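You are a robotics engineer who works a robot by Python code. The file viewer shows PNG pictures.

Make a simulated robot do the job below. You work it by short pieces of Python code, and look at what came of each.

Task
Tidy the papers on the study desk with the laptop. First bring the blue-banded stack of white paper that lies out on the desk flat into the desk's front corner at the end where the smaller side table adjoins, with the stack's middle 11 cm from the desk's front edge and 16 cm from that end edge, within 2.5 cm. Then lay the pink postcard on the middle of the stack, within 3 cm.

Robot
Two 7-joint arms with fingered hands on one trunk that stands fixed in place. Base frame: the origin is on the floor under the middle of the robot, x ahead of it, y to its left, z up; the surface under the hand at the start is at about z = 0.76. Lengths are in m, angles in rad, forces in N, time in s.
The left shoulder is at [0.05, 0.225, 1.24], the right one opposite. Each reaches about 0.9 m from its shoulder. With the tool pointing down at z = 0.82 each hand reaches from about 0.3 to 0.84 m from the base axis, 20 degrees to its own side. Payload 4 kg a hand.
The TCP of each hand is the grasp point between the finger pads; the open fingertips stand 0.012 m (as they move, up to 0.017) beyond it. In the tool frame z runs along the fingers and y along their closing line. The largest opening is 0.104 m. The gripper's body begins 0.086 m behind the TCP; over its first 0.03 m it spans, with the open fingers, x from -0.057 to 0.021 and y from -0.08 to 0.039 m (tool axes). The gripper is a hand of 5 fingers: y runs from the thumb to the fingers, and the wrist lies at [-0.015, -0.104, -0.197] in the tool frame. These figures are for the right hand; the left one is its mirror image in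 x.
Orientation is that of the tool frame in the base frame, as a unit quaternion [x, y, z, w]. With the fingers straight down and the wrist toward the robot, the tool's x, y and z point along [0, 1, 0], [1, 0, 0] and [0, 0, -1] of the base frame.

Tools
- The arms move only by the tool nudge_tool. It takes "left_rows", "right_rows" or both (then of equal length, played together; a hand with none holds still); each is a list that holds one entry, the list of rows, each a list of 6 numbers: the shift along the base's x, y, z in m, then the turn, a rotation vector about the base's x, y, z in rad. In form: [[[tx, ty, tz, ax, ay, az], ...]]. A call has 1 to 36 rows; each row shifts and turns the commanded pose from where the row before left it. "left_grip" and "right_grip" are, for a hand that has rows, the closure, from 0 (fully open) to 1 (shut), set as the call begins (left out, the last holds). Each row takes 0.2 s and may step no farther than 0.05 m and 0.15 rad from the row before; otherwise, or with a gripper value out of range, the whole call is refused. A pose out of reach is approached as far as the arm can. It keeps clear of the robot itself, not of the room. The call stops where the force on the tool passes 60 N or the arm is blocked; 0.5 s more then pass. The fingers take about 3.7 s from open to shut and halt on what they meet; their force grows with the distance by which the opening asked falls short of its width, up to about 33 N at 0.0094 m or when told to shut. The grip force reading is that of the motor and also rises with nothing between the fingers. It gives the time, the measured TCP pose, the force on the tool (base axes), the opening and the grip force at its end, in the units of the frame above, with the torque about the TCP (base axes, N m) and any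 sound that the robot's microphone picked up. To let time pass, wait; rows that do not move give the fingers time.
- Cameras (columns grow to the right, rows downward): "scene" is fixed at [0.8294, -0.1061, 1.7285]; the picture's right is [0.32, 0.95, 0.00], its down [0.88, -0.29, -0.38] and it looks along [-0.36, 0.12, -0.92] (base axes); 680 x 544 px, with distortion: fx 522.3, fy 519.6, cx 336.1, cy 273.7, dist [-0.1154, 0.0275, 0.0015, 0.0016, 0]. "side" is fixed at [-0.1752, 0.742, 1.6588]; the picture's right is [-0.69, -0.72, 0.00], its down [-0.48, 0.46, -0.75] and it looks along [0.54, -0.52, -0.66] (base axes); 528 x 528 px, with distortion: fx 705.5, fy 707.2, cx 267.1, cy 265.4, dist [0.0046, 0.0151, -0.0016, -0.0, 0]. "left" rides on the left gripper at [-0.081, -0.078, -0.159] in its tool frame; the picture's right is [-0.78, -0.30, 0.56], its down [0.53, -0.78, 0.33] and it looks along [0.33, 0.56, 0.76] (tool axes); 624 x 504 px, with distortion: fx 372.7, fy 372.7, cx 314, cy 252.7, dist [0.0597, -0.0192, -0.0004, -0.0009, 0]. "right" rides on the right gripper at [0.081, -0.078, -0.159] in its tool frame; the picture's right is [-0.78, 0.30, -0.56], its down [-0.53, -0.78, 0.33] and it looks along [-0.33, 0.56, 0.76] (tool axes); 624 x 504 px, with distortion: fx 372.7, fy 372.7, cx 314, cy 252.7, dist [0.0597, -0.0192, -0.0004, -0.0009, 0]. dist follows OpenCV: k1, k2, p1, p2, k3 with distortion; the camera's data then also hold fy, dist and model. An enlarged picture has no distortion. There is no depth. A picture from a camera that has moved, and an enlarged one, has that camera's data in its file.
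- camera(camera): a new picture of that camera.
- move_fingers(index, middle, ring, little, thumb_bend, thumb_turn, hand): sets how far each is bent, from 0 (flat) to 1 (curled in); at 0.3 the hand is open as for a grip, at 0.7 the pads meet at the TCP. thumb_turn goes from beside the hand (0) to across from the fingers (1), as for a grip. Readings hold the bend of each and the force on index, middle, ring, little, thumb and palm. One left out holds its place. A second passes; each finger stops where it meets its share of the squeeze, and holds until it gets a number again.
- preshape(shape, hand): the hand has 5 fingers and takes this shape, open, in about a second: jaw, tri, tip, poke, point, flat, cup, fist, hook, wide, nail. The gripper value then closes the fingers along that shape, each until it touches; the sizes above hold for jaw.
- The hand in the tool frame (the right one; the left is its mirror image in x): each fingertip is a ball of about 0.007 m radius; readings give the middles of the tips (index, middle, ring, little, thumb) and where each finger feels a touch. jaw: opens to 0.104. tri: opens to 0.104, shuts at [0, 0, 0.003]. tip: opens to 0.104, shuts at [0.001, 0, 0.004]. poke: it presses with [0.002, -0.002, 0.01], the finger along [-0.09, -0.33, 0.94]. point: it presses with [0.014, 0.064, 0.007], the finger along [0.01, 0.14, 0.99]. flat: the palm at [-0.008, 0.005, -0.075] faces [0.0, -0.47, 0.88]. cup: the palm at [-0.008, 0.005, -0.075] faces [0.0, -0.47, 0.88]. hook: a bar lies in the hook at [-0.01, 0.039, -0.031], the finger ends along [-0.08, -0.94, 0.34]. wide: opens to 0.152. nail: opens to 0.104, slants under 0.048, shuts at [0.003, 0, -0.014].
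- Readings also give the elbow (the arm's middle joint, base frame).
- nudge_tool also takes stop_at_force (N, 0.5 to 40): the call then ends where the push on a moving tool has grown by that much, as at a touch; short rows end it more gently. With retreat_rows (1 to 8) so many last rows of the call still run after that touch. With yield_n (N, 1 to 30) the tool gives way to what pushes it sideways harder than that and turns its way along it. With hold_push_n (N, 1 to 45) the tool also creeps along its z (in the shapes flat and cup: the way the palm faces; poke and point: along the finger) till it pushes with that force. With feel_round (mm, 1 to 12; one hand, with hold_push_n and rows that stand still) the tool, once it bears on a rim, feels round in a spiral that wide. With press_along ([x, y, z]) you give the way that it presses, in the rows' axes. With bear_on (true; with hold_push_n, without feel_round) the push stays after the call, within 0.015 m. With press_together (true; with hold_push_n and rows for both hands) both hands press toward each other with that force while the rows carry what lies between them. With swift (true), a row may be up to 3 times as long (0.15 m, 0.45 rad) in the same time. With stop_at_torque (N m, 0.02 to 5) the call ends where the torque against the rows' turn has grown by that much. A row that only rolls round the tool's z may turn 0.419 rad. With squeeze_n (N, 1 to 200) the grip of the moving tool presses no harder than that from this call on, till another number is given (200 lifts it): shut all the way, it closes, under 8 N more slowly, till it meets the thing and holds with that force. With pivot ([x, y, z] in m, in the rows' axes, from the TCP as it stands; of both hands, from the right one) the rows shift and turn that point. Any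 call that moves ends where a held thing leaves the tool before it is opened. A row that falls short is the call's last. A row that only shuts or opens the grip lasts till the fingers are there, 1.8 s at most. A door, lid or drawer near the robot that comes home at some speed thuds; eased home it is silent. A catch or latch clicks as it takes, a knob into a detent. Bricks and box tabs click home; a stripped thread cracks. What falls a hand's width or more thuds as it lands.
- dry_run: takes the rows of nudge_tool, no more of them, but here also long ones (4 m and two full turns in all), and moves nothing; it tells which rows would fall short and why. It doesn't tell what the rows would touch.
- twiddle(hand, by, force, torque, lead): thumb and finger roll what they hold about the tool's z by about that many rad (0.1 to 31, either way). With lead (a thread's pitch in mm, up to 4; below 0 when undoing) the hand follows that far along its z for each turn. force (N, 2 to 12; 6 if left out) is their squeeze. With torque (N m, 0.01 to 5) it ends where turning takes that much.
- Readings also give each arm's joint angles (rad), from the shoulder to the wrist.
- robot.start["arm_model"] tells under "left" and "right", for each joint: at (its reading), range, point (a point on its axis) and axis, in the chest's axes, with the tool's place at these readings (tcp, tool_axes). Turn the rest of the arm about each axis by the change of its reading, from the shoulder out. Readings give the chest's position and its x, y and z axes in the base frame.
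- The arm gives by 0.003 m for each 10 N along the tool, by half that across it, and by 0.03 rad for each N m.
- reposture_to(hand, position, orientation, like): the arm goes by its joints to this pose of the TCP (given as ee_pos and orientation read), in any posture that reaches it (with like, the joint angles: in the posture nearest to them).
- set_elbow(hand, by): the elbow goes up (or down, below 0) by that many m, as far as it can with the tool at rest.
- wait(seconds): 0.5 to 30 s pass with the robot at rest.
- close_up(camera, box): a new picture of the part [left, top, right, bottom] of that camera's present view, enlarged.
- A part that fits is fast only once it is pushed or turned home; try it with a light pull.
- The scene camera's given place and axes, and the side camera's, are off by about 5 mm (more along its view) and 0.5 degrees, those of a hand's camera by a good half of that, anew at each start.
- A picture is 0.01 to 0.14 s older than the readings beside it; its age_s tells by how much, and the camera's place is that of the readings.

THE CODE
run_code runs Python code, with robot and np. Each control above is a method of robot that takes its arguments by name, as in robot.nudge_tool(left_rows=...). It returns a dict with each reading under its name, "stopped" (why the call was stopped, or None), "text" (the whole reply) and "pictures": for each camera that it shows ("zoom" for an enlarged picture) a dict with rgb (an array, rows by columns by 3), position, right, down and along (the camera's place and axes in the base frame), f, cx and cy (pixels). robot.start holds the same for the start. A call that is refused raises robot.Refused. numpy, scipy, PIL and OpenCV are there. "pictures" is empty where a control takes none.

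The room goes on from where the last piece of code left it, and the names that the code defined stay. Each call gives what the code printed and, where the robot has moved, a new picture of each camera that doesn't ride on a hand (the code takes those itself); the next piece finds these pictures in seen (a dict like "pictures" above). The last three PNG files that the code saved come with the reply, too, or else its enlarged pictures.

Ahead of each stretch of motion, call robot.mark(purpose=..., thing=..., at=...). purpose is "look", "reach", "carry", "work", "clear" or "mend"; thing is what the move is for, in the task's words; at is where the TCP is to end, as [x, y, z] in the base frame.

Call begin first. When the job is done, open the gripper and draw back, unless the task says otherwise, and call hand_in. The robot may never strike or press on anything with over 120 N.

Request:
begin()

```text
The code runs in /workdir/runs/start0.
t: 0.0
left_ee_pos: [0.5269, 0.3617, 0.9969]
left_orientation: [0.667, 0.745, 0.0, 0.0]
left_wrist_force: [-0.2, 0.1, -0.1]
left_torque: [0.02, -0.03, 0.0]
left_width: 0.1036
left_gripper_force: 0.1
left_shape: jaw
left_bend: [0.3, 0.3, 0.3, 0.3, 0.3, 0.97]
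left_finger forces: [0.0, 0.1, 0.1, 0.1, 0.0, 0.0]
left_fingertips: [[-0.0057, 0.0577, 0.0027], [0.0105, 0.0594, 0.0033], [0.0281, 0.0595, -0.0001], [0.0425, 0.0574, -0.0191], [0.0001, -0.0591, 0.0015]]
left_joint angles: [0.386, 0.778, -0.084, 2.007, 0.653, -1.604, 0.445]
left_elbow: [0.1622, 0.4695, 1.016]
right_ee_pos: [0.6148, -0.1768, 1.002]
right_orientation: [0.667, 0.745, 0.001, 0.0]
right_wrist_force: [0.3, 0.0, 1.3]
right_torque: [0.0, 0.01, -0.02]
right_width: 0.1037
right_gripper_force: 0.0
right_shape: jaw
right_bend: [0.3, 0.3, 0.3, 0.3, 0.3, 0.97]
right_finger forces: [0.1, 0.0, 0.1, 0.0, 0.0, 0.0]
right_fingertips: [[0.006, 0.0579, 0.0037], [-0.011, 0.0583, 0.0039], [-0.0277, 0.0589, -0.0002], [-0.043, 0.057, -0.019], [0.0002, -0.0595, 0.0024]]
right_joint angles: [0.878, 0.576, -0.709, 1.759, 0.639, -1.517, 0.602]
right_elbow: [0.2917, -0.4071, 1.0599]
chest position: [-0.0003, -0.0004, 1.2403]
chest axes: [[1.0, 0.0, 0.0], [0.0, 1.0, 0.0], [0.0, 0.0, 1.0]]
at 0 s; pictures: scene, side
```

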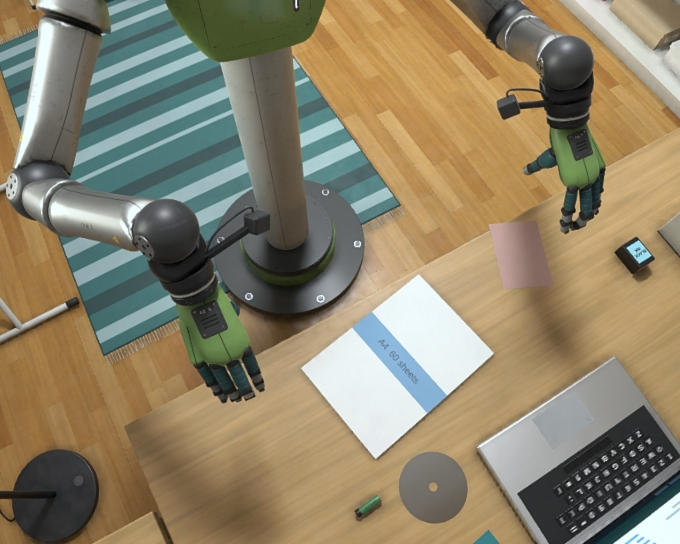

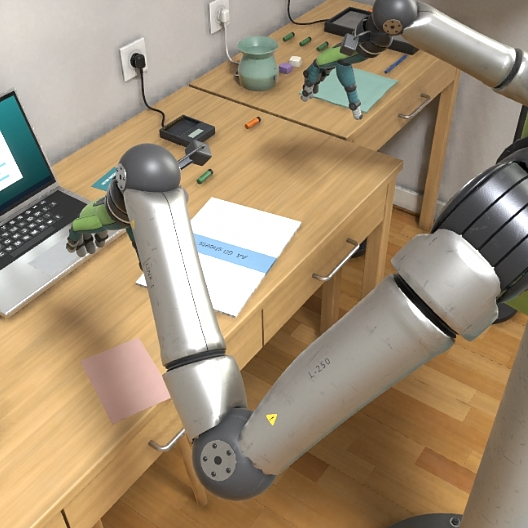

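```python
import cv2, json
from PIL import Image
print(robot.start.keys())
print(robot.start['arm_model'])
P={}
for c in ['scene','side','left','right']:
    r=robot.camera(camera=c)
    p=r['pictures'][c]; P[c]=p
    print(c,{k:v for k,v in p.items() if k!='rgb'})
Image.fromarray(P['scene']['rgb']).resize((1360,1088),Image.LANCZOS).save('scene.png')
Image.fromarray(P['left']['rgb']).save('left.png')
Image.fromarray(P['right']['rgb']).save('right.png')
```

```text
dict_keys(['stopped', 'text', 't', 'left_ee_pos', 'left_orientation', 'left_wrist_force', 'left_torque', 'left_width', 'left_gripper_force', 'left_shape', 'left_bend', 'left_finger forces', 'left_fingertips', 'left_joint angles', 'left_elbow', 'right_ee_pos', 'right_orientation', 'right_wrist_force', 'right_torque', 'right_width', 'right_gripper_force', 'right_shape', 'right_bend', 'right_finger forces', 'right_fingertips', 'right_joint angles', 'right_elbow', 'chest position', 'chest axes', 'pictures', 'arm_model'])
{'left': {'at': [0.38659, 0.77842, -0.08412, 2.00643, 0.6531, -1.60413, 0.44488], 'range': [[-1.15192, 2.96706], [-0.40143, 2.56563], [-2.56563, 2.56563], [0.03491, 2.51327], [-2.86234, 2.86234], [-2.00713, 2.00713], [-3.00197, 3.00197]], 'point': [[0.05, 0.155, 0.0], [0.05, 0.225, 0.0], [0.0782, 0.2987, -0.0693], [0.1629, 0.4695, -0.2244], [0.2542, 0.4448, -0.1735], [0.4211, 0.3661, -0.0458], [0.454, 0.3697, -0.0897]], 'axis': [[0.0, -1.0, 0.0], [0.9262, 0.0, 0.377], [-0.2684, -0.7021, 0.6595], [0.1859, -0.7095, -0.6797], [-0.7437, 0.3505, -0.5693], [-0.2426, -0.935, -0.2587], [-0.5979, -0.0659, 0.7989]], 'slides': [False, False, False, False, False, False, False], 'tcp': [0.5265, 0.3626, -0.2431], 'tool_axes': [[-0.1098, 0.994, -0.0002], [0.994, 0.1098, -0.0004], [-0.0003, -0.0002, -1.0]]}, 'right':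 {'at': [0.87738, 0.57666, -0.70808, 1.75912, 0.63827, -1.51617, 0.60214], 'range': [[-1.15192, 2.96706], [-0.40143, 2.56563], [-2.56563, 2.56563], [0.03491, 2.51327], [-2.86234, 2.86234], [-2.00713, 2.00713], [-3.00197, 3.00197]], 'point': [[0.05, -0.155, 0.0], [0.05, -0.225, 0.0], [0.1177, -0.2822, -0.0563], [0.2908, -0.4049, -0.1804], [0.3722, -0.3463, -0.1419], [0.5123, -0.2032, -0.0405], [0.5452, -0.1995, -0.0845]], 'axis': [[0.0, -1.0, 0.0], [-0.6391, 0.0, -0.7691], [0.6447, -0.5452, -0.5358], [0.0972, -0.6368, 0.7649], [0.6241, 0.6377, 0.4516], [0.5399, -0.7697, 0.3407], [0.5981, 0.066, -0.7987]], 'slides': [False, False, False, False, False, False, False], 'tcp': [0.6144, -0.1768, -0.2378], 'tool_axes': [[-0.1096, 0.994, 0.0001], [0.994, 0.1096, -0.0001], [-0.0001, 0.0001, -1.0]]}}
scene {'position': array([ 0.8294, -0.1061,  1.7285]), 'right': array([0.3158, 0.9488, 0.    ]), 'down': array([ 0.877 , -0.2919, -0.3817]), 'along': array([-0.3622,  0.1205, -0.9243]), 'f': 522.3, 'cx': 336.1, 'cy': 273.7, 'fy': 519.6, 'dist': array([-0.1154,  0.0275,  0.0015,  0.0016,  0.    ]), 'model': 'radial', 'age_s': 0.113}
side {'position': array([-0.1752,  0.742 ,  1.6588]), 'right': array([-0.6942, -0.7197,  0.    ]), 'down': array([-0.4755,  0.4587, -0.7507]), 'along': array([ 0.5403, -0.5212, -0.6607]), 'f': 705.5, 'cx': 267.1, 'cy': 265.4, 'fy': 707.2, 'dist': array([ 0.0046,  0.0151, -0.0016, -0.    ,  0.    ]), 'model': 'radial', 'age_s': 0.117}
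left {'position': array([0.4563, 0.2729, 1.1567]), 'right': array([-0.2085, -0.8045, -0.5561]), 'down': array([-0.8314,  0.4453, -0.3325]), 'along': array([ 0.5152,  0.393 , -0.7617]), 'f': 372.7, 'cx': 314.0, 'cy': 252.7, 'fy': 372.7, 'dist': array([ 0.0597, -0.0192, -0.0004, -0.0009,  0.    ]), 'model': 'radial', 'age_s': 0.128}
right {'position': array([ 0.529 , -0.1057,  1.1614]), 'right': array([ 0.3792, -0.7393,  0.5565]), 'down': array([-0.7134, -0.6166, -0.3331]), 'along': array([ 0.5893, -0.2706, -0.7611]), 'f': 372.7, 'cx': 314.0, 'cy': 252.7, 'fy': 372.7, 'dist': array([ 0.0597, -0.0192, -0.0004, -0.0009,  0.    ]), 'model': 'radial', 'age_s': 0.131}
at 0 s; pictures: scene.png, left.png, right.png
```

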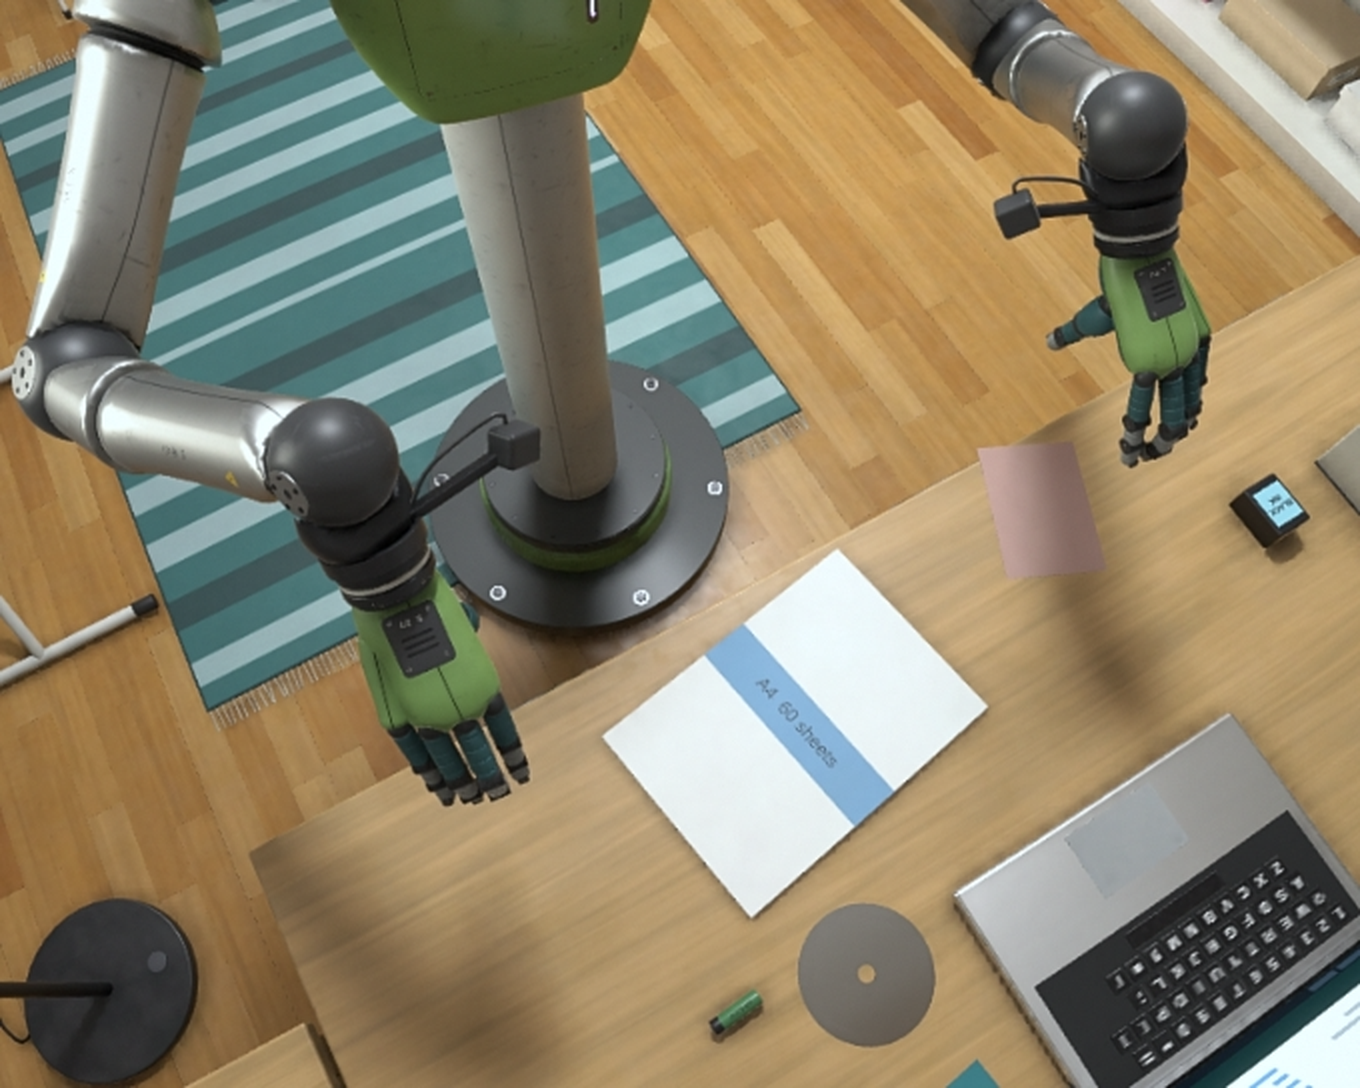

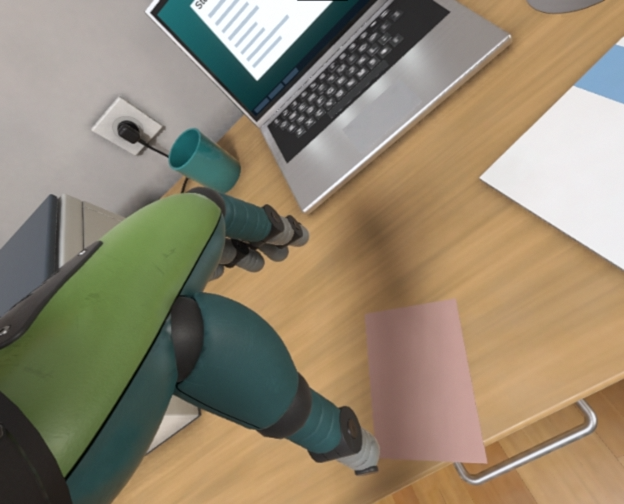

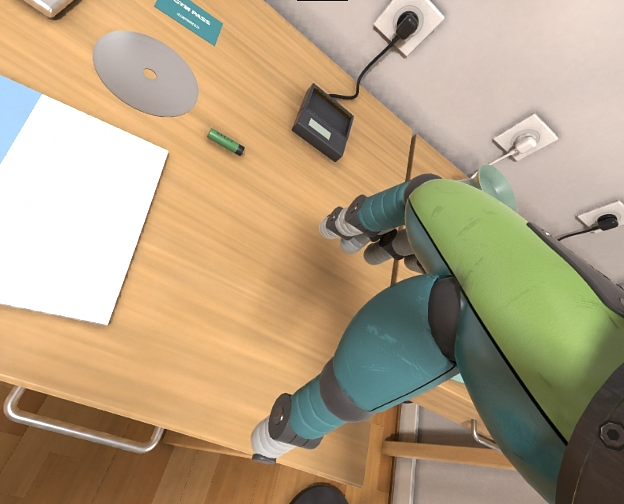

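```python
def ray(p,u,v):
    K=np.array([[p['f'],0,p['cx']],[0,p.get('fy',p['f']),p['cy']],[0,0,1]])
    d=np.array(p.get('dist',np.zeros(5)),float) if p.get('dist') is not None else np.zeros(5)
    x,y=cv2.undistortPointsIter(np.array([[[u,v]]],float),K,d,None,None,(3,100,1e-10))[0,0]
    r=np.array(p['right'])*x+np.array(p['down'])*y+np.array(p['along'])
    return np.array(p['position']),r/np.linalg.norm(r)
def onz(p,u,v,z=0.76):
    o,r=ray(p,u,v); return o+r*(z-o[2])/r[2]
def proj(p,X):
    X=np.atleast_2d(X)-p['position']
    C=np.stack([X@p['right'],X@p['down'],X@p['along']],1)
    K=np.array([[p['f'],0,p['cx']],[0,p.get('fy',p['f']),p['cy']],[0,0,1]])
    d=np.array(p.get('dist',np.zeros(5)),float) if p.get('dist') is not None else np.zeros(5)
    return cv2.projectPoints(C,np.zeros(3),np.zeros(3),K,d)[0][:,0]
def tri(obs):
    A=np.zeros((3,3));b=np.zeros(3);R=[]
    for p,u,v in obs:
        o,r=ray(p,u,v);M=np.eye(3)-np.outer(r,r);A+=M;b+=M@o;R.append((o,M))
    X=np.linalg.solve(A,b)
    return X,[round(float(np.linalg.norm(M@(X-o))),4) for o,M in R]
def zoom(c,box,name=None):
    z=robot.close_up(camera=c,box=box)['pictures']['zoom']
    if name: Image.fromarray(z['rgb']).save(name)
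    return z
np.set_printoptions(precision=4,suppress=True)
Z1=zoom('scene',[470,205,580,305],'z1.png')
Z2=zoom('side',[70,320,190,440],'z2.png')
Z3=zoom('left',[330,280,530,490],'z3.png')
for z in (Z1,Z2,Z3): print(z['rgb'].shape,{k:v for k,v in z.items() if k!='rgb'})
```

```text
(545, 680, 3) {'position': array([ 0.8294, -0.1061,  1.7285]), 'right': array([0.3158, 0.9488, 0.    ]), 'down': array([ 0.877 , -0.2919, -0.3817]), 'along': array([-0.3622,  0.1205, -0.9243]), 'f': 2762.4, 'cx': -677.9, 'cy': 375.7, 'age_s': 0.113}
(528, 528, 3) {'position': array([-0.1752,  0.742 ,  1.6588]), 'right': array([-0.6942, -0.7197,  0.    ]), 'down': array([-0.4755,  0.4587, -0.7507]), 'along': array([ 0.5403, -0.5212, -0.6607]), 'f': 3106.0, 'cx': 867.3, 'cy': -239.7, 'age_s': 0.117}
(503, 624, 3) {'position': array([0.4563, 0.2729, 1.1567]), 'right': array([-0.2085, -0.8045, -0.5561]), 'down': array([-0.8314,  0.4453, -0.3325]), 'along': array([ 0.5152,  0.393 , -0.7617]), 'f': 910.5, 'cx': 32.9, 'cy': -65.8, 'age_s': 0.128}
at 0 s; pictures: z1.png, z2.png, z3.png
```

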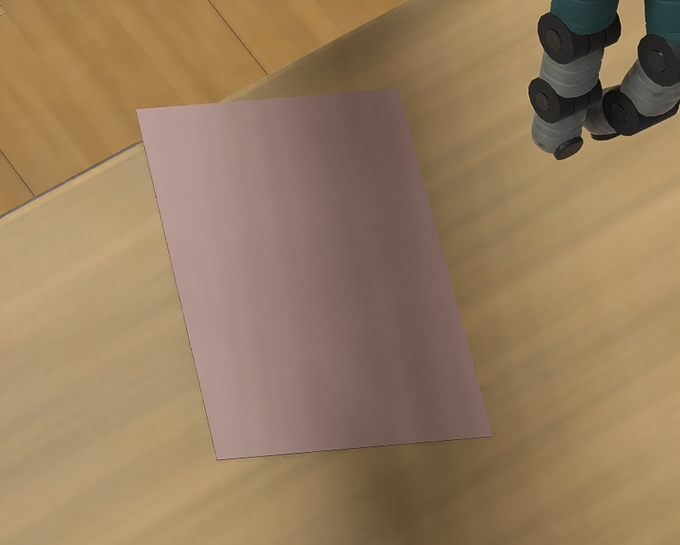

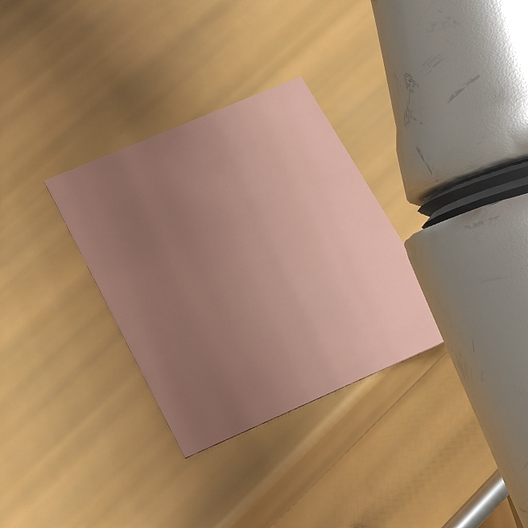

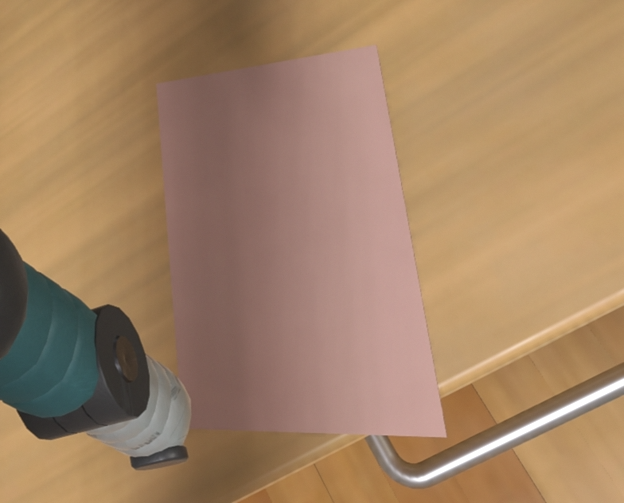

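```python
print('far right', tri([(Z1,217,460),(Z2,302,77),(Z3,376,45)]))
print('far left', tri([(Z1,493,436),(Z2,45,181),(Z3,157,85)]))
print('near left', tri([(Z1,399,90),(Z2,186,458)]))
print('near right', tri([(Z1,136.5,109),(Z3,446,437)]))
for u,v in [(217,460),(493,436),(399,90),(136.5,109)]: print(onz(Z1,u,v))
Z4=zoom('scene',[290,265,510,470],'z1.png')
Z5=zoom('side',[130,180,320,330],'z2.png')
Z6=zoom('side',[300,100,440,240],'z3.png')
```

```text
far right (array([0.5857, 0.3265, 0.7581]), [0.0027, 0.0067, 0.004])
far left (array([0.6095, 0.4287, 0.759 ]), [0.0031, 0.0064, 0.0036])
near left (array([0.465 , 0.4618, 0.757 ]), [0.0042, 0.0042])
near right (array([0.4429, 0.3633, 0.7579]), [0.001, 0.001])
[0.5882 0.3274 0.76  ]
[0.6122 0.4301 0.76  ]
[0.4684 0.4637 0.76  ]
[0.4433 0.3614 0.76  ]
at 0 s; pictures: z1.png, z2.png, z3.png
```

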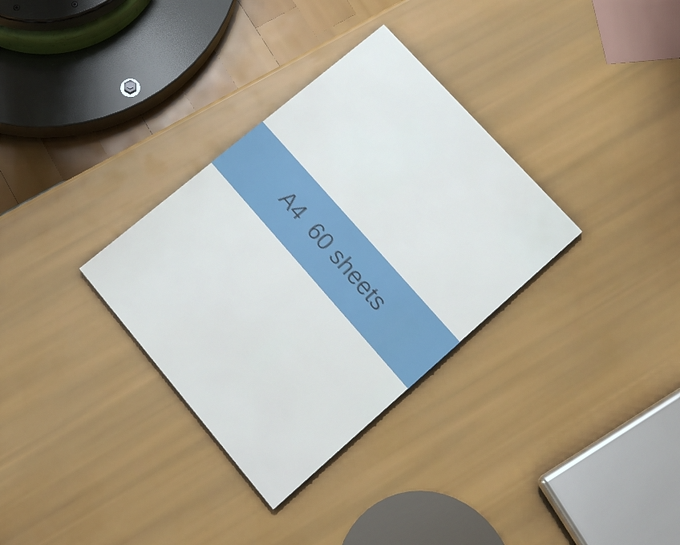

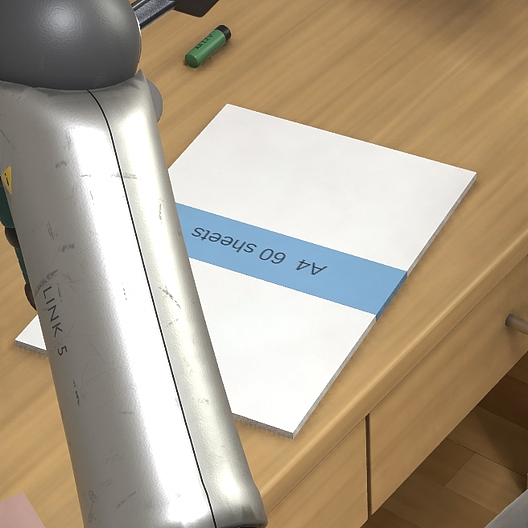

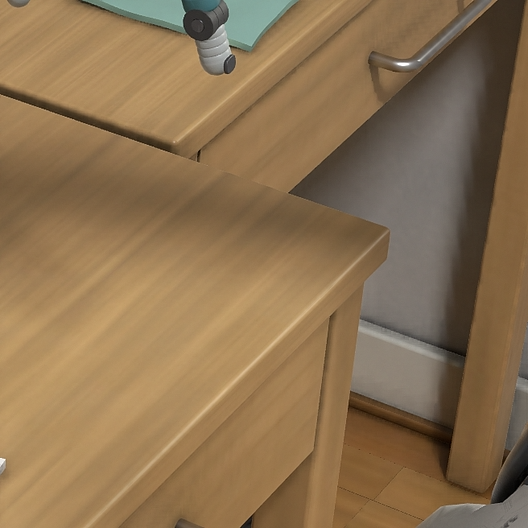

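```python
Z7=zoom('scene',[100,370,290,544],'z1.png')
Z8=zoom('right',[220,330,440,504],'z2.png')
Z9=zoom('right',[0,120,260,440],'z3.png')
print('stack')
print(tri([(Z4,384,25),(Z5,293,433)]))
print(tri([(Z4,582,231),(Z5,14,341),(P['left'],480,178)]))
print(tri([(Z4,274,510),(Z5,227,103),(P['right'],168,150)]))
print(tri([(Z4,80,269),(Z5,476,172),(P['right'],108,323)]))
for u,v in [(384,25),(582,231),(274,510),(80,269)]: print(onz(Z4,u,v,0.766))
```

```text
stack
(array([0.5019, 0.1731, 0.7624]), [0.0044, 0.0044])
(array([0.6995, 0.2503, 0.7628]), [0.003, 0.0062, 0.0033])
(array([ 0.8071, -0.0282,  0.7667]), [0.0037, 0.0089, 0.0057])
(array([ 0.6118, -0.1039,  0.765 ]), [0.0016, 0.0084, 0.0069])
[0.5059 0.1754 0.766 ]
[0.7018 0.2515 0.766 ]
[ 0.8105 -0.0265  0.766 ]
[ 0.6132 -0.1028  0.766 ]
at 0 s; pictures: z1.png, z2.png, z3.png
```

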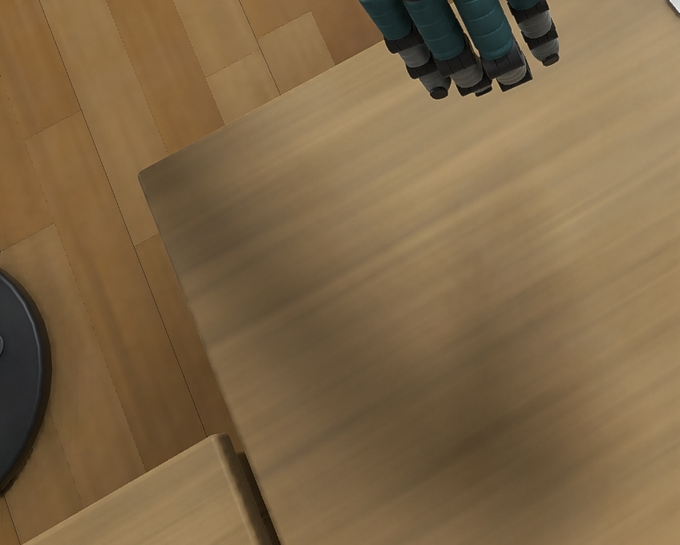

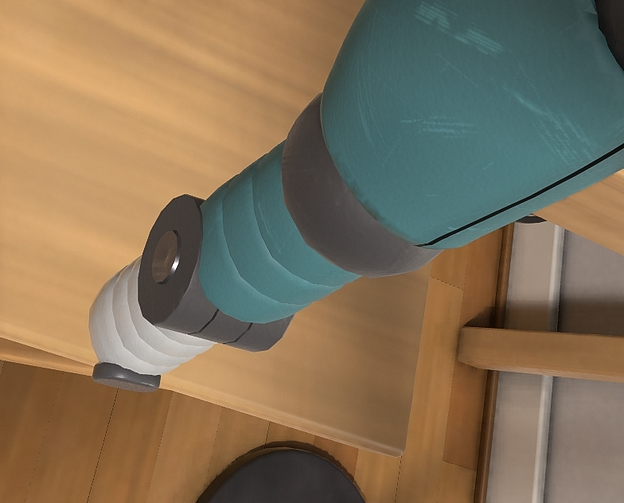

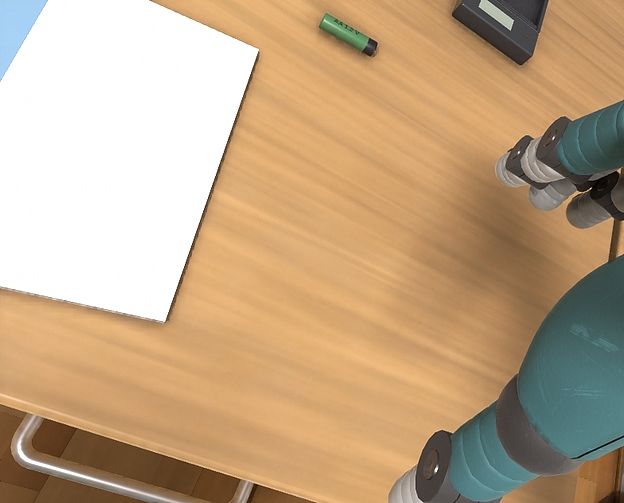

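```python
print('corner',tri([(Z7,137,173),(Z6,390,228),(Z8,403,455)]))
print(onz(Z7,137,173),onz(Z6,390,228),onz(Z8,403,455))
print('front edge scene',[onz(Z7,137,173),onz(Z7,384,41),onz(Z4,0,216),onz(Z1,0,217),onz(Z1,410,0),onz(P['scene'],679,128)])
print('end edge scene',[onz(Z7,137,173),onz(Z7,243,452),onz(Z7,280,544)])
print('front right cam',[onz(Z9,0,402),onz(Z9,300,497),onz(Z8,403,455),onz(Z8,432,265)])
print('front left cam',[onz(Z3,624,298),onz(Z3,240,500)])
def topview(p,x0=0.3,x1=1.1,y0=-0.65,y1=0.65,z=0.76,s=1000):
    xs=np.arange(x1,x0,-1/s);ys=np.arange(y1,y0,-1/s)
    X,Y=np.meshgrid(xs,ys,indexing='ij')
    W=np.stack([X,Y,np.full_like(X,z)],-1).reshape(-1,3)
    D=W-p['position']; x=D@p['right']/(D@p['along']); y=D@p['down']/(D@p['along'])
    d=np.array(p['dist']) if p.get('dist') is not None else np.zeros(5)
    r2=x*x+y*y; k=1+d[0]*r2+d[1]*r2*r2
    xd=x*k+2*d[2]*x*y+d[3]*(r2+2*x*x); yd=y*k+d[2]*(r2+2*y*y)+2*d[3]*x*y
    u=xd*p['f']+p['cx']; v=yd*p.get('fy',p['f'])+p['cy']
    u[(r2>1.6)|(D@p['along']<0)]=-10
    return cv2.remap(p['rgb'],u.reshape(X.shape).astype('f4'),v.reshape(X.shape).astype('f4'),cv2.INTER_CUBIC)
Image.fromarray(topview(P['scene'])).save('top.png')
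```

```text
corner (array([ 0.6136, -0.4499,  0.7535]), [0.0019, 0.0076, 0.0066])
[ 0.6149 -0.4457  0.76  ] [ 0.6044 -0.4491  0.76  ] [ 0.6174 -0.4401  0.76  ]
front edge scene [array([ 0.6149, -0.4457,  0.76  ]), array([ 0.5836, -0.2823,  0.76  ]), array([ 0.5558, -0.1471,  0.76  ]), array([0.4698, 0.2911, 0.76  ]), array([0.433 , 0.4866, 0.76  ]), array([0.3465, 0.9286, 0.76  ])]
end edge scene [array([ 0.6149, -0.4457,  0.76  ]), array([ 0.7899, -0.4129,  0.76  ]), array([ 0.8432, -0.4019,  0.76  ])]
front right cam [array([ 0.5428, -0.0644,  0.76  ]), array([ 0.574 , -0.2287,  0.76  ]), array([ 0.6174, -0.4401,  0.76  ]), array([ 0.6927, -0.4265,  0.76  ])]
front left cam [array([0.4714, 0.2883, 0.76  ]), array([0.4386, 0.4493, 0.76  ])]
at 0 s; pictures: top.png
```

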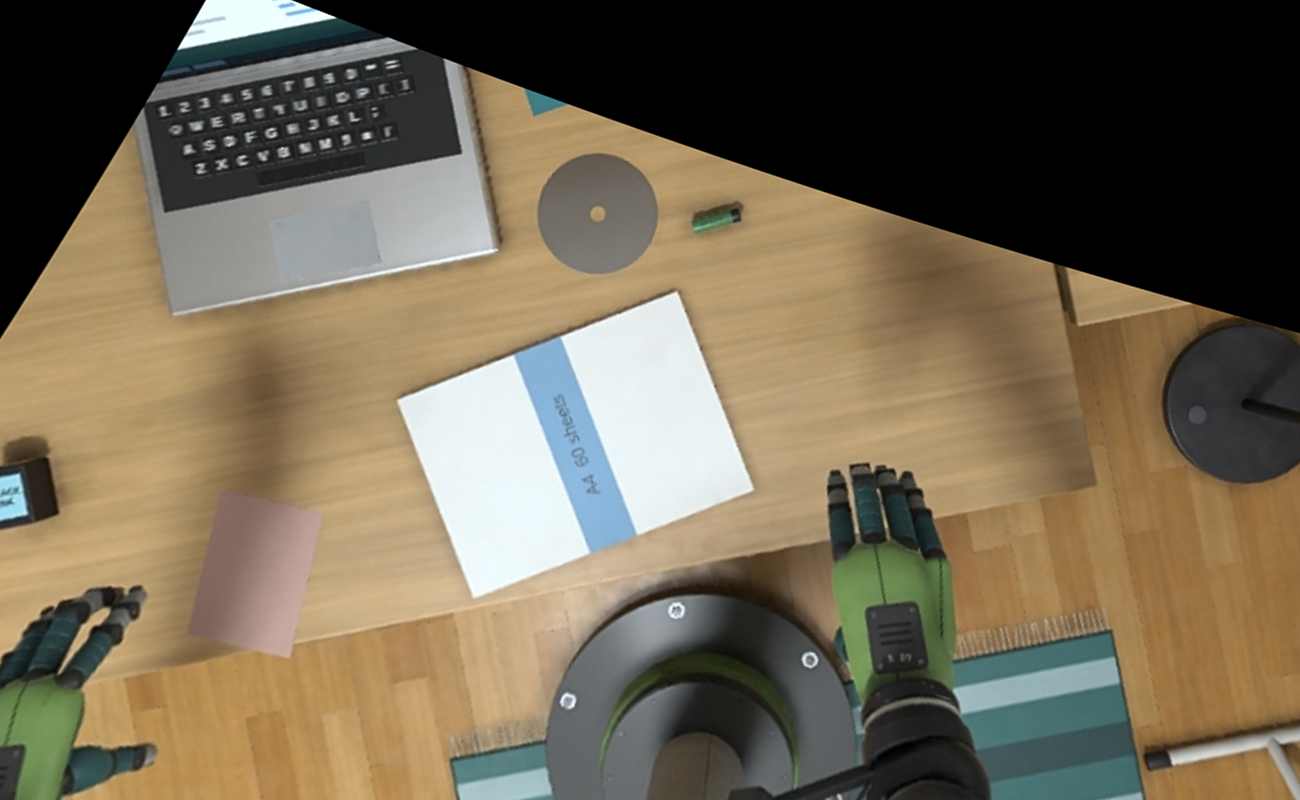

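```python
Za=zoom('side',[290,35,380,125],'z1.png')
Zb=zoom('side',[55,185,145,275],'z2.png')
Zc=zoom('right',[300,180,430,285],'z3.png')
print('handle R ends',tri([(P['side'],318,280),(P['right'],10,412)]),tri([(P['side'],359,245),(P['right'],150,447)]))
print('handle L end',tri([(P['side'],161,449),(P['left'],470,480)]), onz(P['left'],592,420,0.68))
```

```text
handle R ends (array([ 0.5283, -0.0845,  0.6678]), [0.0007, 0.0007]) (array([ 0.5489, -0.2243,  0.6687]), [0.0089, 0.0089])
handle L end (array([0.4279, 0.4051, 0.6721]), [0.0028, 0.0028]) [0.4571 0.2745 0.68  ]
at 0 s; pictures: z1.png, z2.png, z3.png
```

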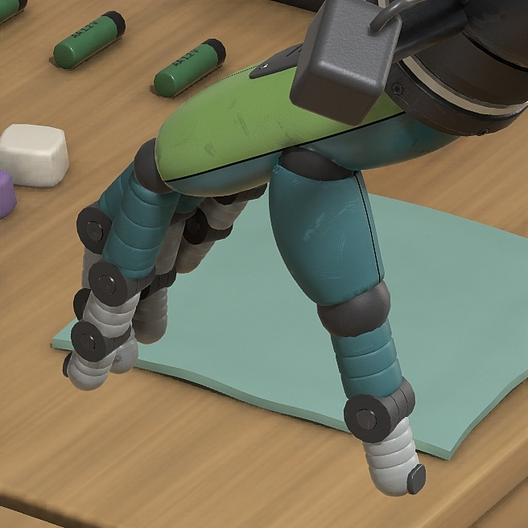

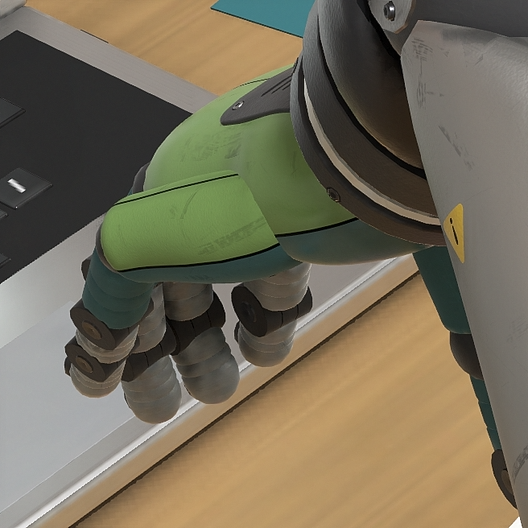

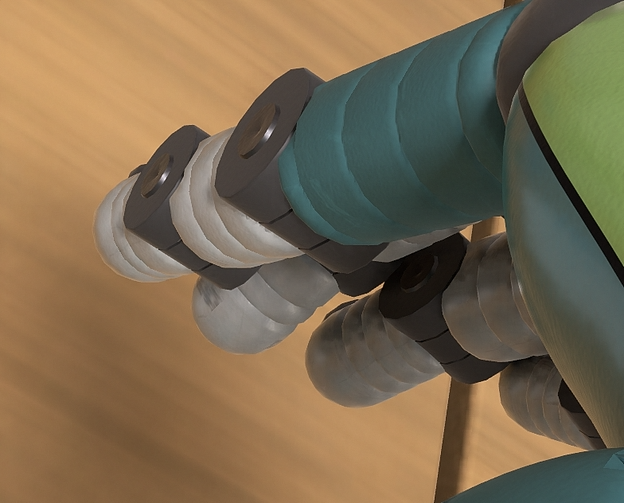

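```python
from scipy.spatial.transform import Rotation as Rot, Slerp
from scipy.interpolate import CubicSpline
TH=np.radians(11.05); n_=np.array([np.cos(TH),np.sin(TH),0]); e_=np.array([-np.sin(TH),np.cos(TH),0]); up=np.array([0,0,1.])
C0=np.array([0.6149,-0.4457,0.0])
def D(n,e,z): return C0+n*n_+e*e_+z*up
def toD(X): X=np.array(X)-C0; return np.array([X@n_,X@e_,X[2]])
def ori(yaw,pitch,roll=0):
    # yaw: heading (deg); pitch: tool z below horizontal (deg); palm down
    y,p=np.radians([yaw,pitch]); f=np.array([np.cos(y),np.sin(y),0])
    z=f*np.cos(p)-up*np.sin(p); yy=f*np.sin(p)+up*np.cos(p); x=np.cross(yy,z)
    return Rot.from_rotvec(f*np.radians(roll))*Rot.from_matrix(np.stack([x,yy,z],1))
S=dict(robot.start)
def upd(r):
    S.update({k:v for k,v in r.items() if k!='pictures'}); return r
def pose(h): return np.array(S[h+'_ee_pos']),Rot.from_quat(S[h+'_orientation'])
def bez(pts,s):
    pts=[np.array(p,float) for p in pts]
    while len(pts)>1: pts=[(1-s)*a+s*b for a,b in zip(pts[:-1],pts[1:])]
    return pts[0]
def ease(t): return 0.5-0.5*np.cos(np.pi*t)
def rows_from(ps,Rs): return [list(map(float,np.r_[ps[i+1]-ps[i],(Rs[i+1]*Rs[i].inv()).as_rotvec()])) for i in range(len(ps)-1)]
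def path(p0,R0,ctrl,R1,N,rs=(0,1)):
    sl=Slerp([0,1],Rot.concatenate([R0,R1])); ts=np.linspace(0,1,N+1)
    ps=[bez([p0]+list(ctrl),ease(t)) for t in ts]
    Rs=[sl(float(ease(np.clip((t-rs[0])/(rs[1]-rs[0]),0,1)))) for t in ts]
    rows=rows_from(ps,Rs); a=np.array(rows)
    print('max step',np.linalg.norm(a[:,:3],axis=1).max().round(4),np.linalg.norm(a[:,3:],axis=1).max().round(3))
    return rows
def show(h,r=None):
    print('t',S['t'],'stopped',S['stopped'])
    for k in ['ee_pos','orientation','wrist_force','torque','width','gripper_force','bend','finger forces','fingertips','joint angles','elbow']: print(' ',k,S[h+'_'+k])
    print('  desk coords',toD(S[h+'_ee_pos']))
st=np.array([onz(Z4,u,v,0.765) for u,v in [(384,25),(582,231),(274,510),(80,269)]])
sc=st.mean(0); d=(st[1]-st[0]+st[2]-st[3]); d2=(st[0]-st[3]+st[1]-st[2])
print(sc,toD(sc),np.degrees(np.arctan2(d[1],d[0])),np.degrees(np.arctan2(d2[1],d2[0]))-90)
p0,R0=pose('right')
pA=np.array([0.6565,0.074,0.788]); RA=ori(21.1,90.7)
rowsA=path(p0,R0,[[0.64,0.0,0.96],pA+[0,0,0.09],pA],RA,14,rs=(0,0.85))
print(robot.dry_run(right_rows=[rowsA+[[0,0,-0.012,0,0,0],list(D(0.112,0.16,0)-[sc[0],sc[1],0])+[0,0,-0.175]]])['text'])
```

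```text
[0.6577 0.0746 0.765 ] [0.1417 0.5024 0.765 ] 21.184358890998674 21.22493995074592
max step 0.0412 0.034
every row is in reach
right fingertips at the last pose, as now bent (base frame): [[0.748, -0.251, 0.772], [0.752, -0.267, 0.771], [0.756, -0.284, 0.776], [0.757, -0.299, 0.795], [0.635, -0.279, 0.775]]
at 0 s; pictures: scene, side
```

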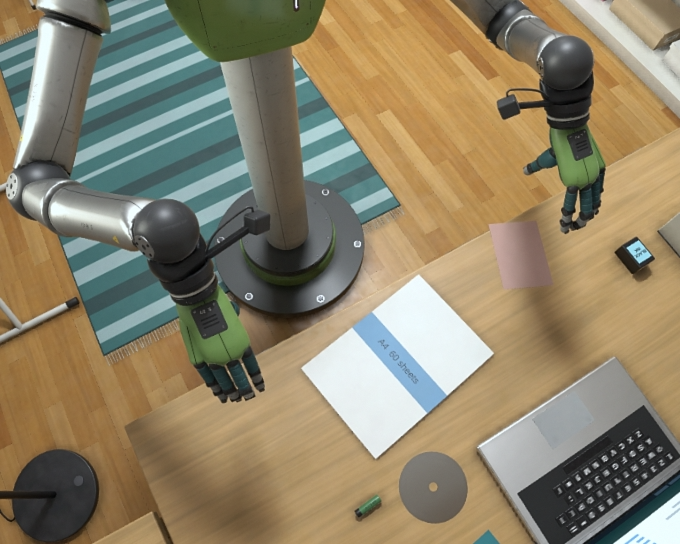

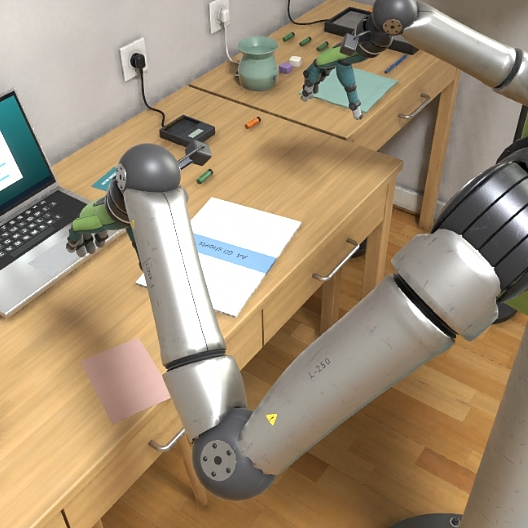

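```python
RA=ori(21.1,89.3)
rowsA=path(p0,R0,[[0.64,0.0,0.96],pA+[0,0,0.09],pA],RA,14,rs=(0,0.85))
robot.mark(purpose='reach',thing='blue-banded stack of white paper',at=[0.6565,0.074,0.775])
upd(robot.nudge_tool(right_rows=[rowsA])); show('right')
pr=robot.camera(camera='right')['pictures']['right']; Image.fromarray(pr['rgb']).save('r.png')
r=upd(robot.nudge_tool(right_rows=[[[0,0,-0.003,0,0,0]]*8],stop_at_force=3)); print(r['text'])
```

```text
max step 0.0412 0.034
t 3.2 stopped None
  ee_pos [0.6549, 0.074, 0.7889]
  orientation [0.566, 0.824, 0.003, 0.003]
  wrist_force [0.7, 0.6, 0.4]
  torque [0.0, 0.0, 0.01]
  width 0.1037
  gripper_force 0.0
  bend [0.3, 0.3, 0.3, 0.3, 0.3, 0.97]
  finger forces [0.0, 0.0, 0.0, 0.0, 0.0, 0.0]
  fingertips [[0.006, 0.0579, 0.0037], [-0.011, 0.0583, 0.0039], [-0.0277, 0.0589, -0.0002], [-0.043, 0.057, -0.019], [0.0002, -0.0595, 0.0024]]
  joint angles [0.848, -0.023, -1.012, 0.949, 0.368, -0.93, 0.524]
  elbow [0.3204, -0.2009, 1.0165]
  desk coords [0.1389 0.5024 0.7889]
t: 5.0
left_ee_pos: [0.5269, 0.3617, 0.9969]
left_orientation: [0.667, 0.745, 0.0, 0.0]
left_wrist_force: [0.3, -1.2, -0.1]
left_torque: [-0.01, 0.01, -0.03]
left_width: 0.1036
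left_gripper_force: 0.1
left_shape: jaw
left_bend: [0.3, 0.3, 0.3, 0.3, 0.3, 0.97]
left_finger forces: [0.0, 0.0, 0.0, 0.1, 0.0, 0.0]
left_fingertips: [[-0.0057, 0.0577, 0.0027], [0.0105, 0.0594, 0.0033], [0.0281, 0.0595, -0.0001], [0.0425, 0.0574, -0.0191], [0.0001, -0.0591, 0.0015]]
left_joint angles: [0.386, 0.778, -0.084, 2.007, 0.653, -1.604, 0.445]
left_elbow: [0.1622, 0.4695, 1.016]
right_ee_pos: [0.6562, 0.0742, 0.7757]
right_orientation: [0.567, 0.824, 0.005, 0.007]
right_wrist_force: [-0.1, 0.3, 0.5]
right_torque: [0.03, -0.03, 0.0]
right_width: 0.1038
right_gripper_force: 0.1
right_shape: jaw
right_bend: [0.3, 0.3, 0.3, 0.3, 0.3, 0.97]
right_finger forces: [0.0, 0.6, 0.0, 0.1, 0.0, 0.0]
right_fingertips: [[0.006, 0.0579, 0.0037], [-0.011, 0.0583, 0.0039], [-0.0277, 0.0589, -0.0002], [-0.043, 0.057, -0.019], [0.0002, -0.0595, 0.0024]]
right_touch: [-, [-0.0065, 0.0614, 0.0124], -, -, -]
right_joint angles: [0.853, -0.026, -1.049, 0.915, 0.375, -0.888, 0.546]
right_elbow: [0.3213, -0.1997, 1.0184]
right joints allow a turn about the tool's z of: [0.873, -0.873]
chest position: [-0.0003, -0.0004, 1.2403]
chest axes: [[1.0, 0.0, 0.0], [0.0, 1.0, 0.0], [0.0, 0.0, 1.0]]
stopped in row 6 (right hand): the force on the tool changed by as much as was asked; the commanded pose now lies on the row's line, as far along as the tool got
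at 5 s; pictures: scene, side, r.png
```

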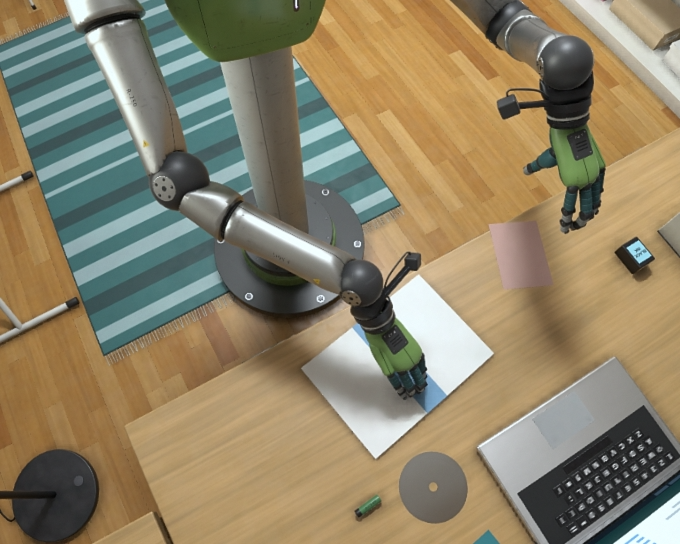

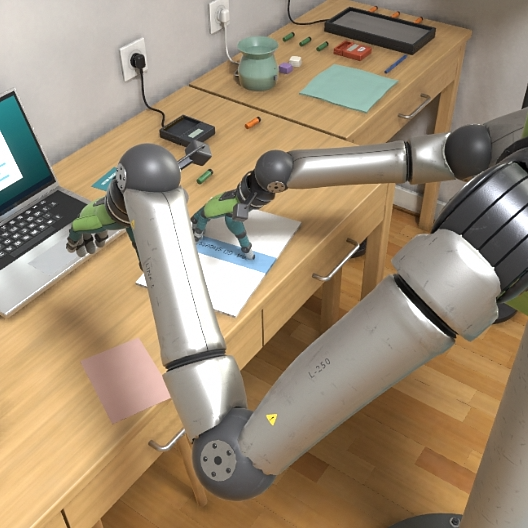

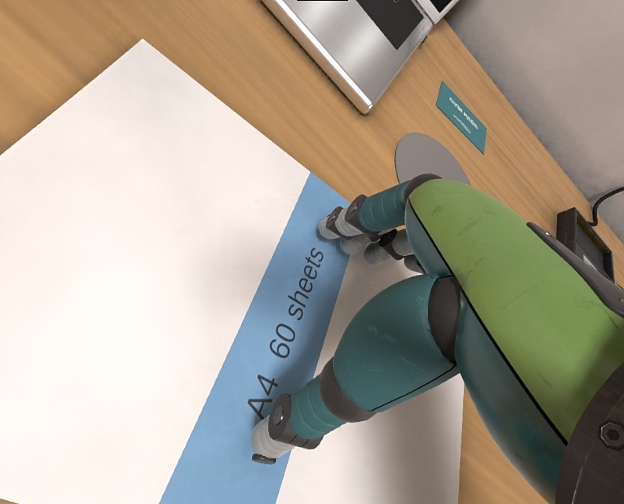

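```python
goal=D(0.112,0.16,0); dv=goal-np.array([sc[0],sc[1],0]); dth=np.radians(11.05-21.2)
pS=np.array(S['right_ee_pos'])
robot.mark(purpose='carry',thing='blue-banded stack of white paper',at=list(map(float,pS+dv)))
fr=[0,0,0,0,0.01,0.025,0.04,0.05,0.045,0.03]
rows=[list(map(float,np.r_[dv*f,0,0,dth*f])) for f in fr]
r=upd(robot.nudge_tool(right_rows=[rows],hold_push_n=10)); show('right'); print(S.get('right_touch')); print(r['text'].splitlines()[-1])
Z=zoom('scene',[250,265,510,490],'z1.png')
```

```text
t 7.5 stopped None
  ee_pos [0.6653, 0.0112, 0.7755]
  orientation [0.576, 0.817, 0.011, 0.008]
  wrist_force [-1.2, 4.8, 10.4]
  torque [0.05, -0.38, 0.06]
  width 0.0994
  gripper_force 0.1
  bend [0.3, 0.29, 0.3, 0.3, 0.33, 0.97]
  finger forces [0.1, 7.0, 0.1, 0.0, 2.2, 0.1]
  fingertips [[0.006, 0.0579, 0.0037], [-0.011, 0.0612, 0.0046], [-0.0277, 0.0589, -0.0002], [-0.043, 0.057, -0.019], [-0.0012, -0.0593, 0.0015]]
  joint angles [0.817, 0.113, -1.005, 1.028, 0.415, -0.883, 0.499]
  elbow [0.3138, -0.2469, 1.01]
  desk coords [0.137  0.4388 0.7755]
[None, [-0.0094, 0.0648, 0.0105], None, None, [-0.0014, -0.061, 0.0077]]
chest axes: [[1.0, 0.0001, 0.0005], [-0.0001, 1.0, -0.0002], [-0.0005, 0.0002, 1.0]]
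at 7 s; pictures: scene, side, z1.png
```

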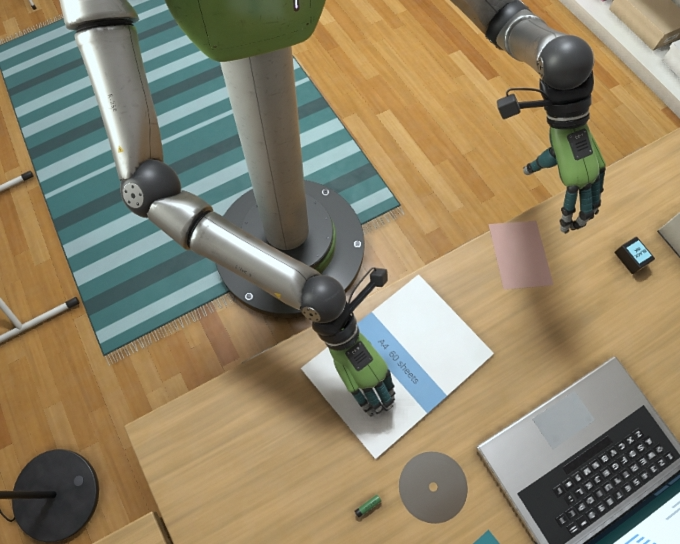

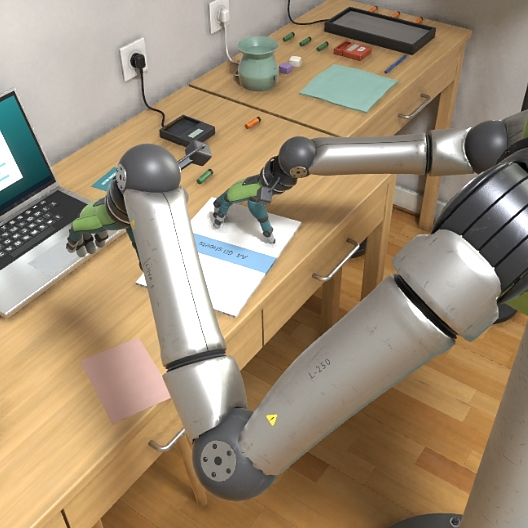

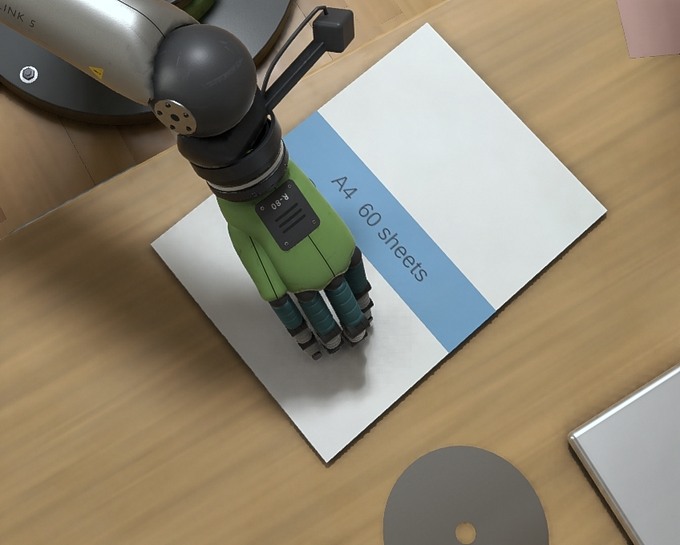

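```python
Zc=zoom('right',[305,195,409,279],'z1.png')
Zd=zoom('side',[198,175,286,263],'z2.png')
Ze=zoom('scene',[320,345,433,436],'z3.png')
print([onz(Z,u,v,0.765) for u,v in [(428,22),(607,212),(328,462),(150,245)]], st)
print(pose('right')[1].as_matrix())
```

```text
[array([0.5051, 0.1763, 0.765 ]), array([0.7033, 0.2508, 0.765 ]), array([ 0.8098, -0.0258,  0.765 ]), array([ 0.6132, -0.104 ,  0.765 ])] [[ 0.5056  0.1756  0.765 ]
 [ 0.7017  0.2518  0.765 ]
 [ 0.8105 -0.0264  0.765 ]
 [ 0.613  -0.1028  0.765 ]]
[[-0.336   0.9415  0.0258]
 [ 0.9419  0.3358  0.0088]
 [-0.0004  0.0272 -0.9996]]
at 7 s; pictures: z1.png, z2.png, z3.png
```

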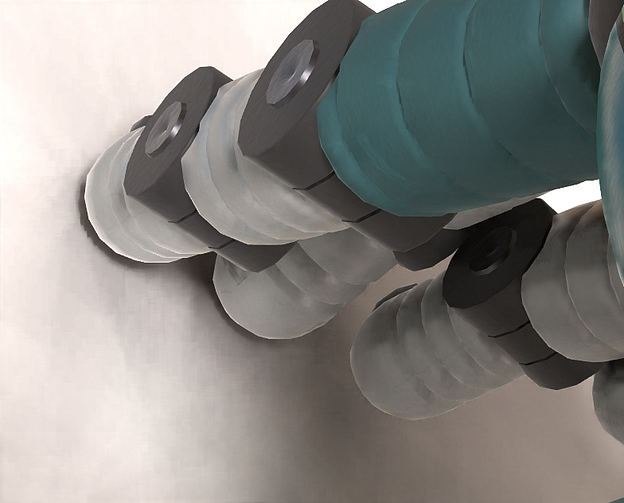

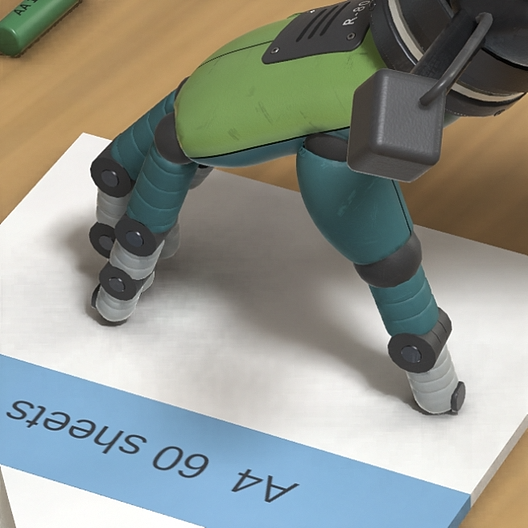

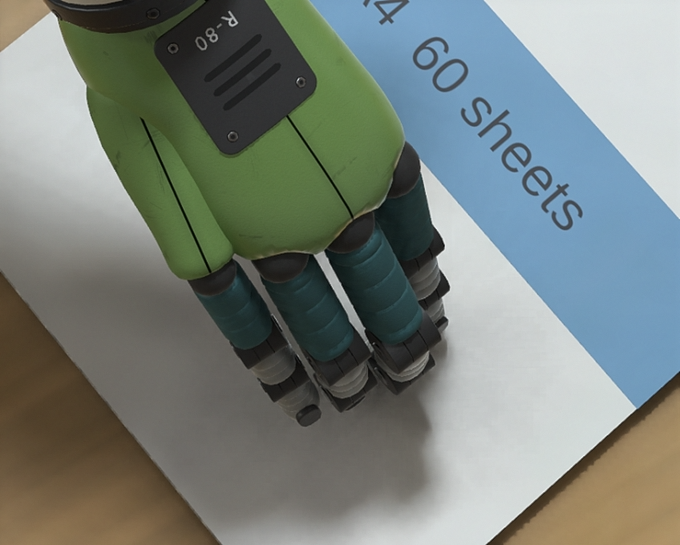

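```python
p,R=pose('right')
robot.mark(purpose='mend',thing='blue-banded stack of white paper',at=list(map(float,p+[0,0,0.006])))
upd(robot.nudge_tool(right_rows=[[[0,0,0.005,0,0,0]]*2]))
r=upd(robot.move_fingers(hand='right',index=0.13,middle=0.13,ring=0.13,little=0.13,thumb_bend=0.3)); show('right')
Zd=zoom('side',[188,170,286,268],'z2.png')
Zc=zoom('right',[285,140,439,265],'z1.png')
```

```text
t 9.4 stopped None
  ee_pos [0.6629, 0.0068, 0.7779]
  orientation [0.579, 0.815, 0.006, 0.003]
  wrist_force [0.2, 0.1, 0.2]
  torque [0.03, 0.05, -0.01]
  width 0.1246
  gripper_force 0.1
  bend [0.14, 0.13, 0.13, 0.16, 0.34, 0.98]
  finger forces [0.0, 0.0, 0.1, 0.0, 0.0, 0.0]
  fingertips [[0.0092, 0.0785, -0.008], [-0.0115, 0.0877, -0.0035], [-0.0301, 0.0819, -0.0112], [-0.0479, 0.0666, -0.0251], [-0.0002, -0.0586, 0.0023]]
  joint angles [0.819, 0.122, -0.998, 1.042, 0.426, -0.909, 0.497]
  elbow [0.311, -0.2503, 1.0079]
  desk coords [0.1338 0.4349 0.7779]
at 9 s; pictures: scene, side, z2.png, z1.png
```

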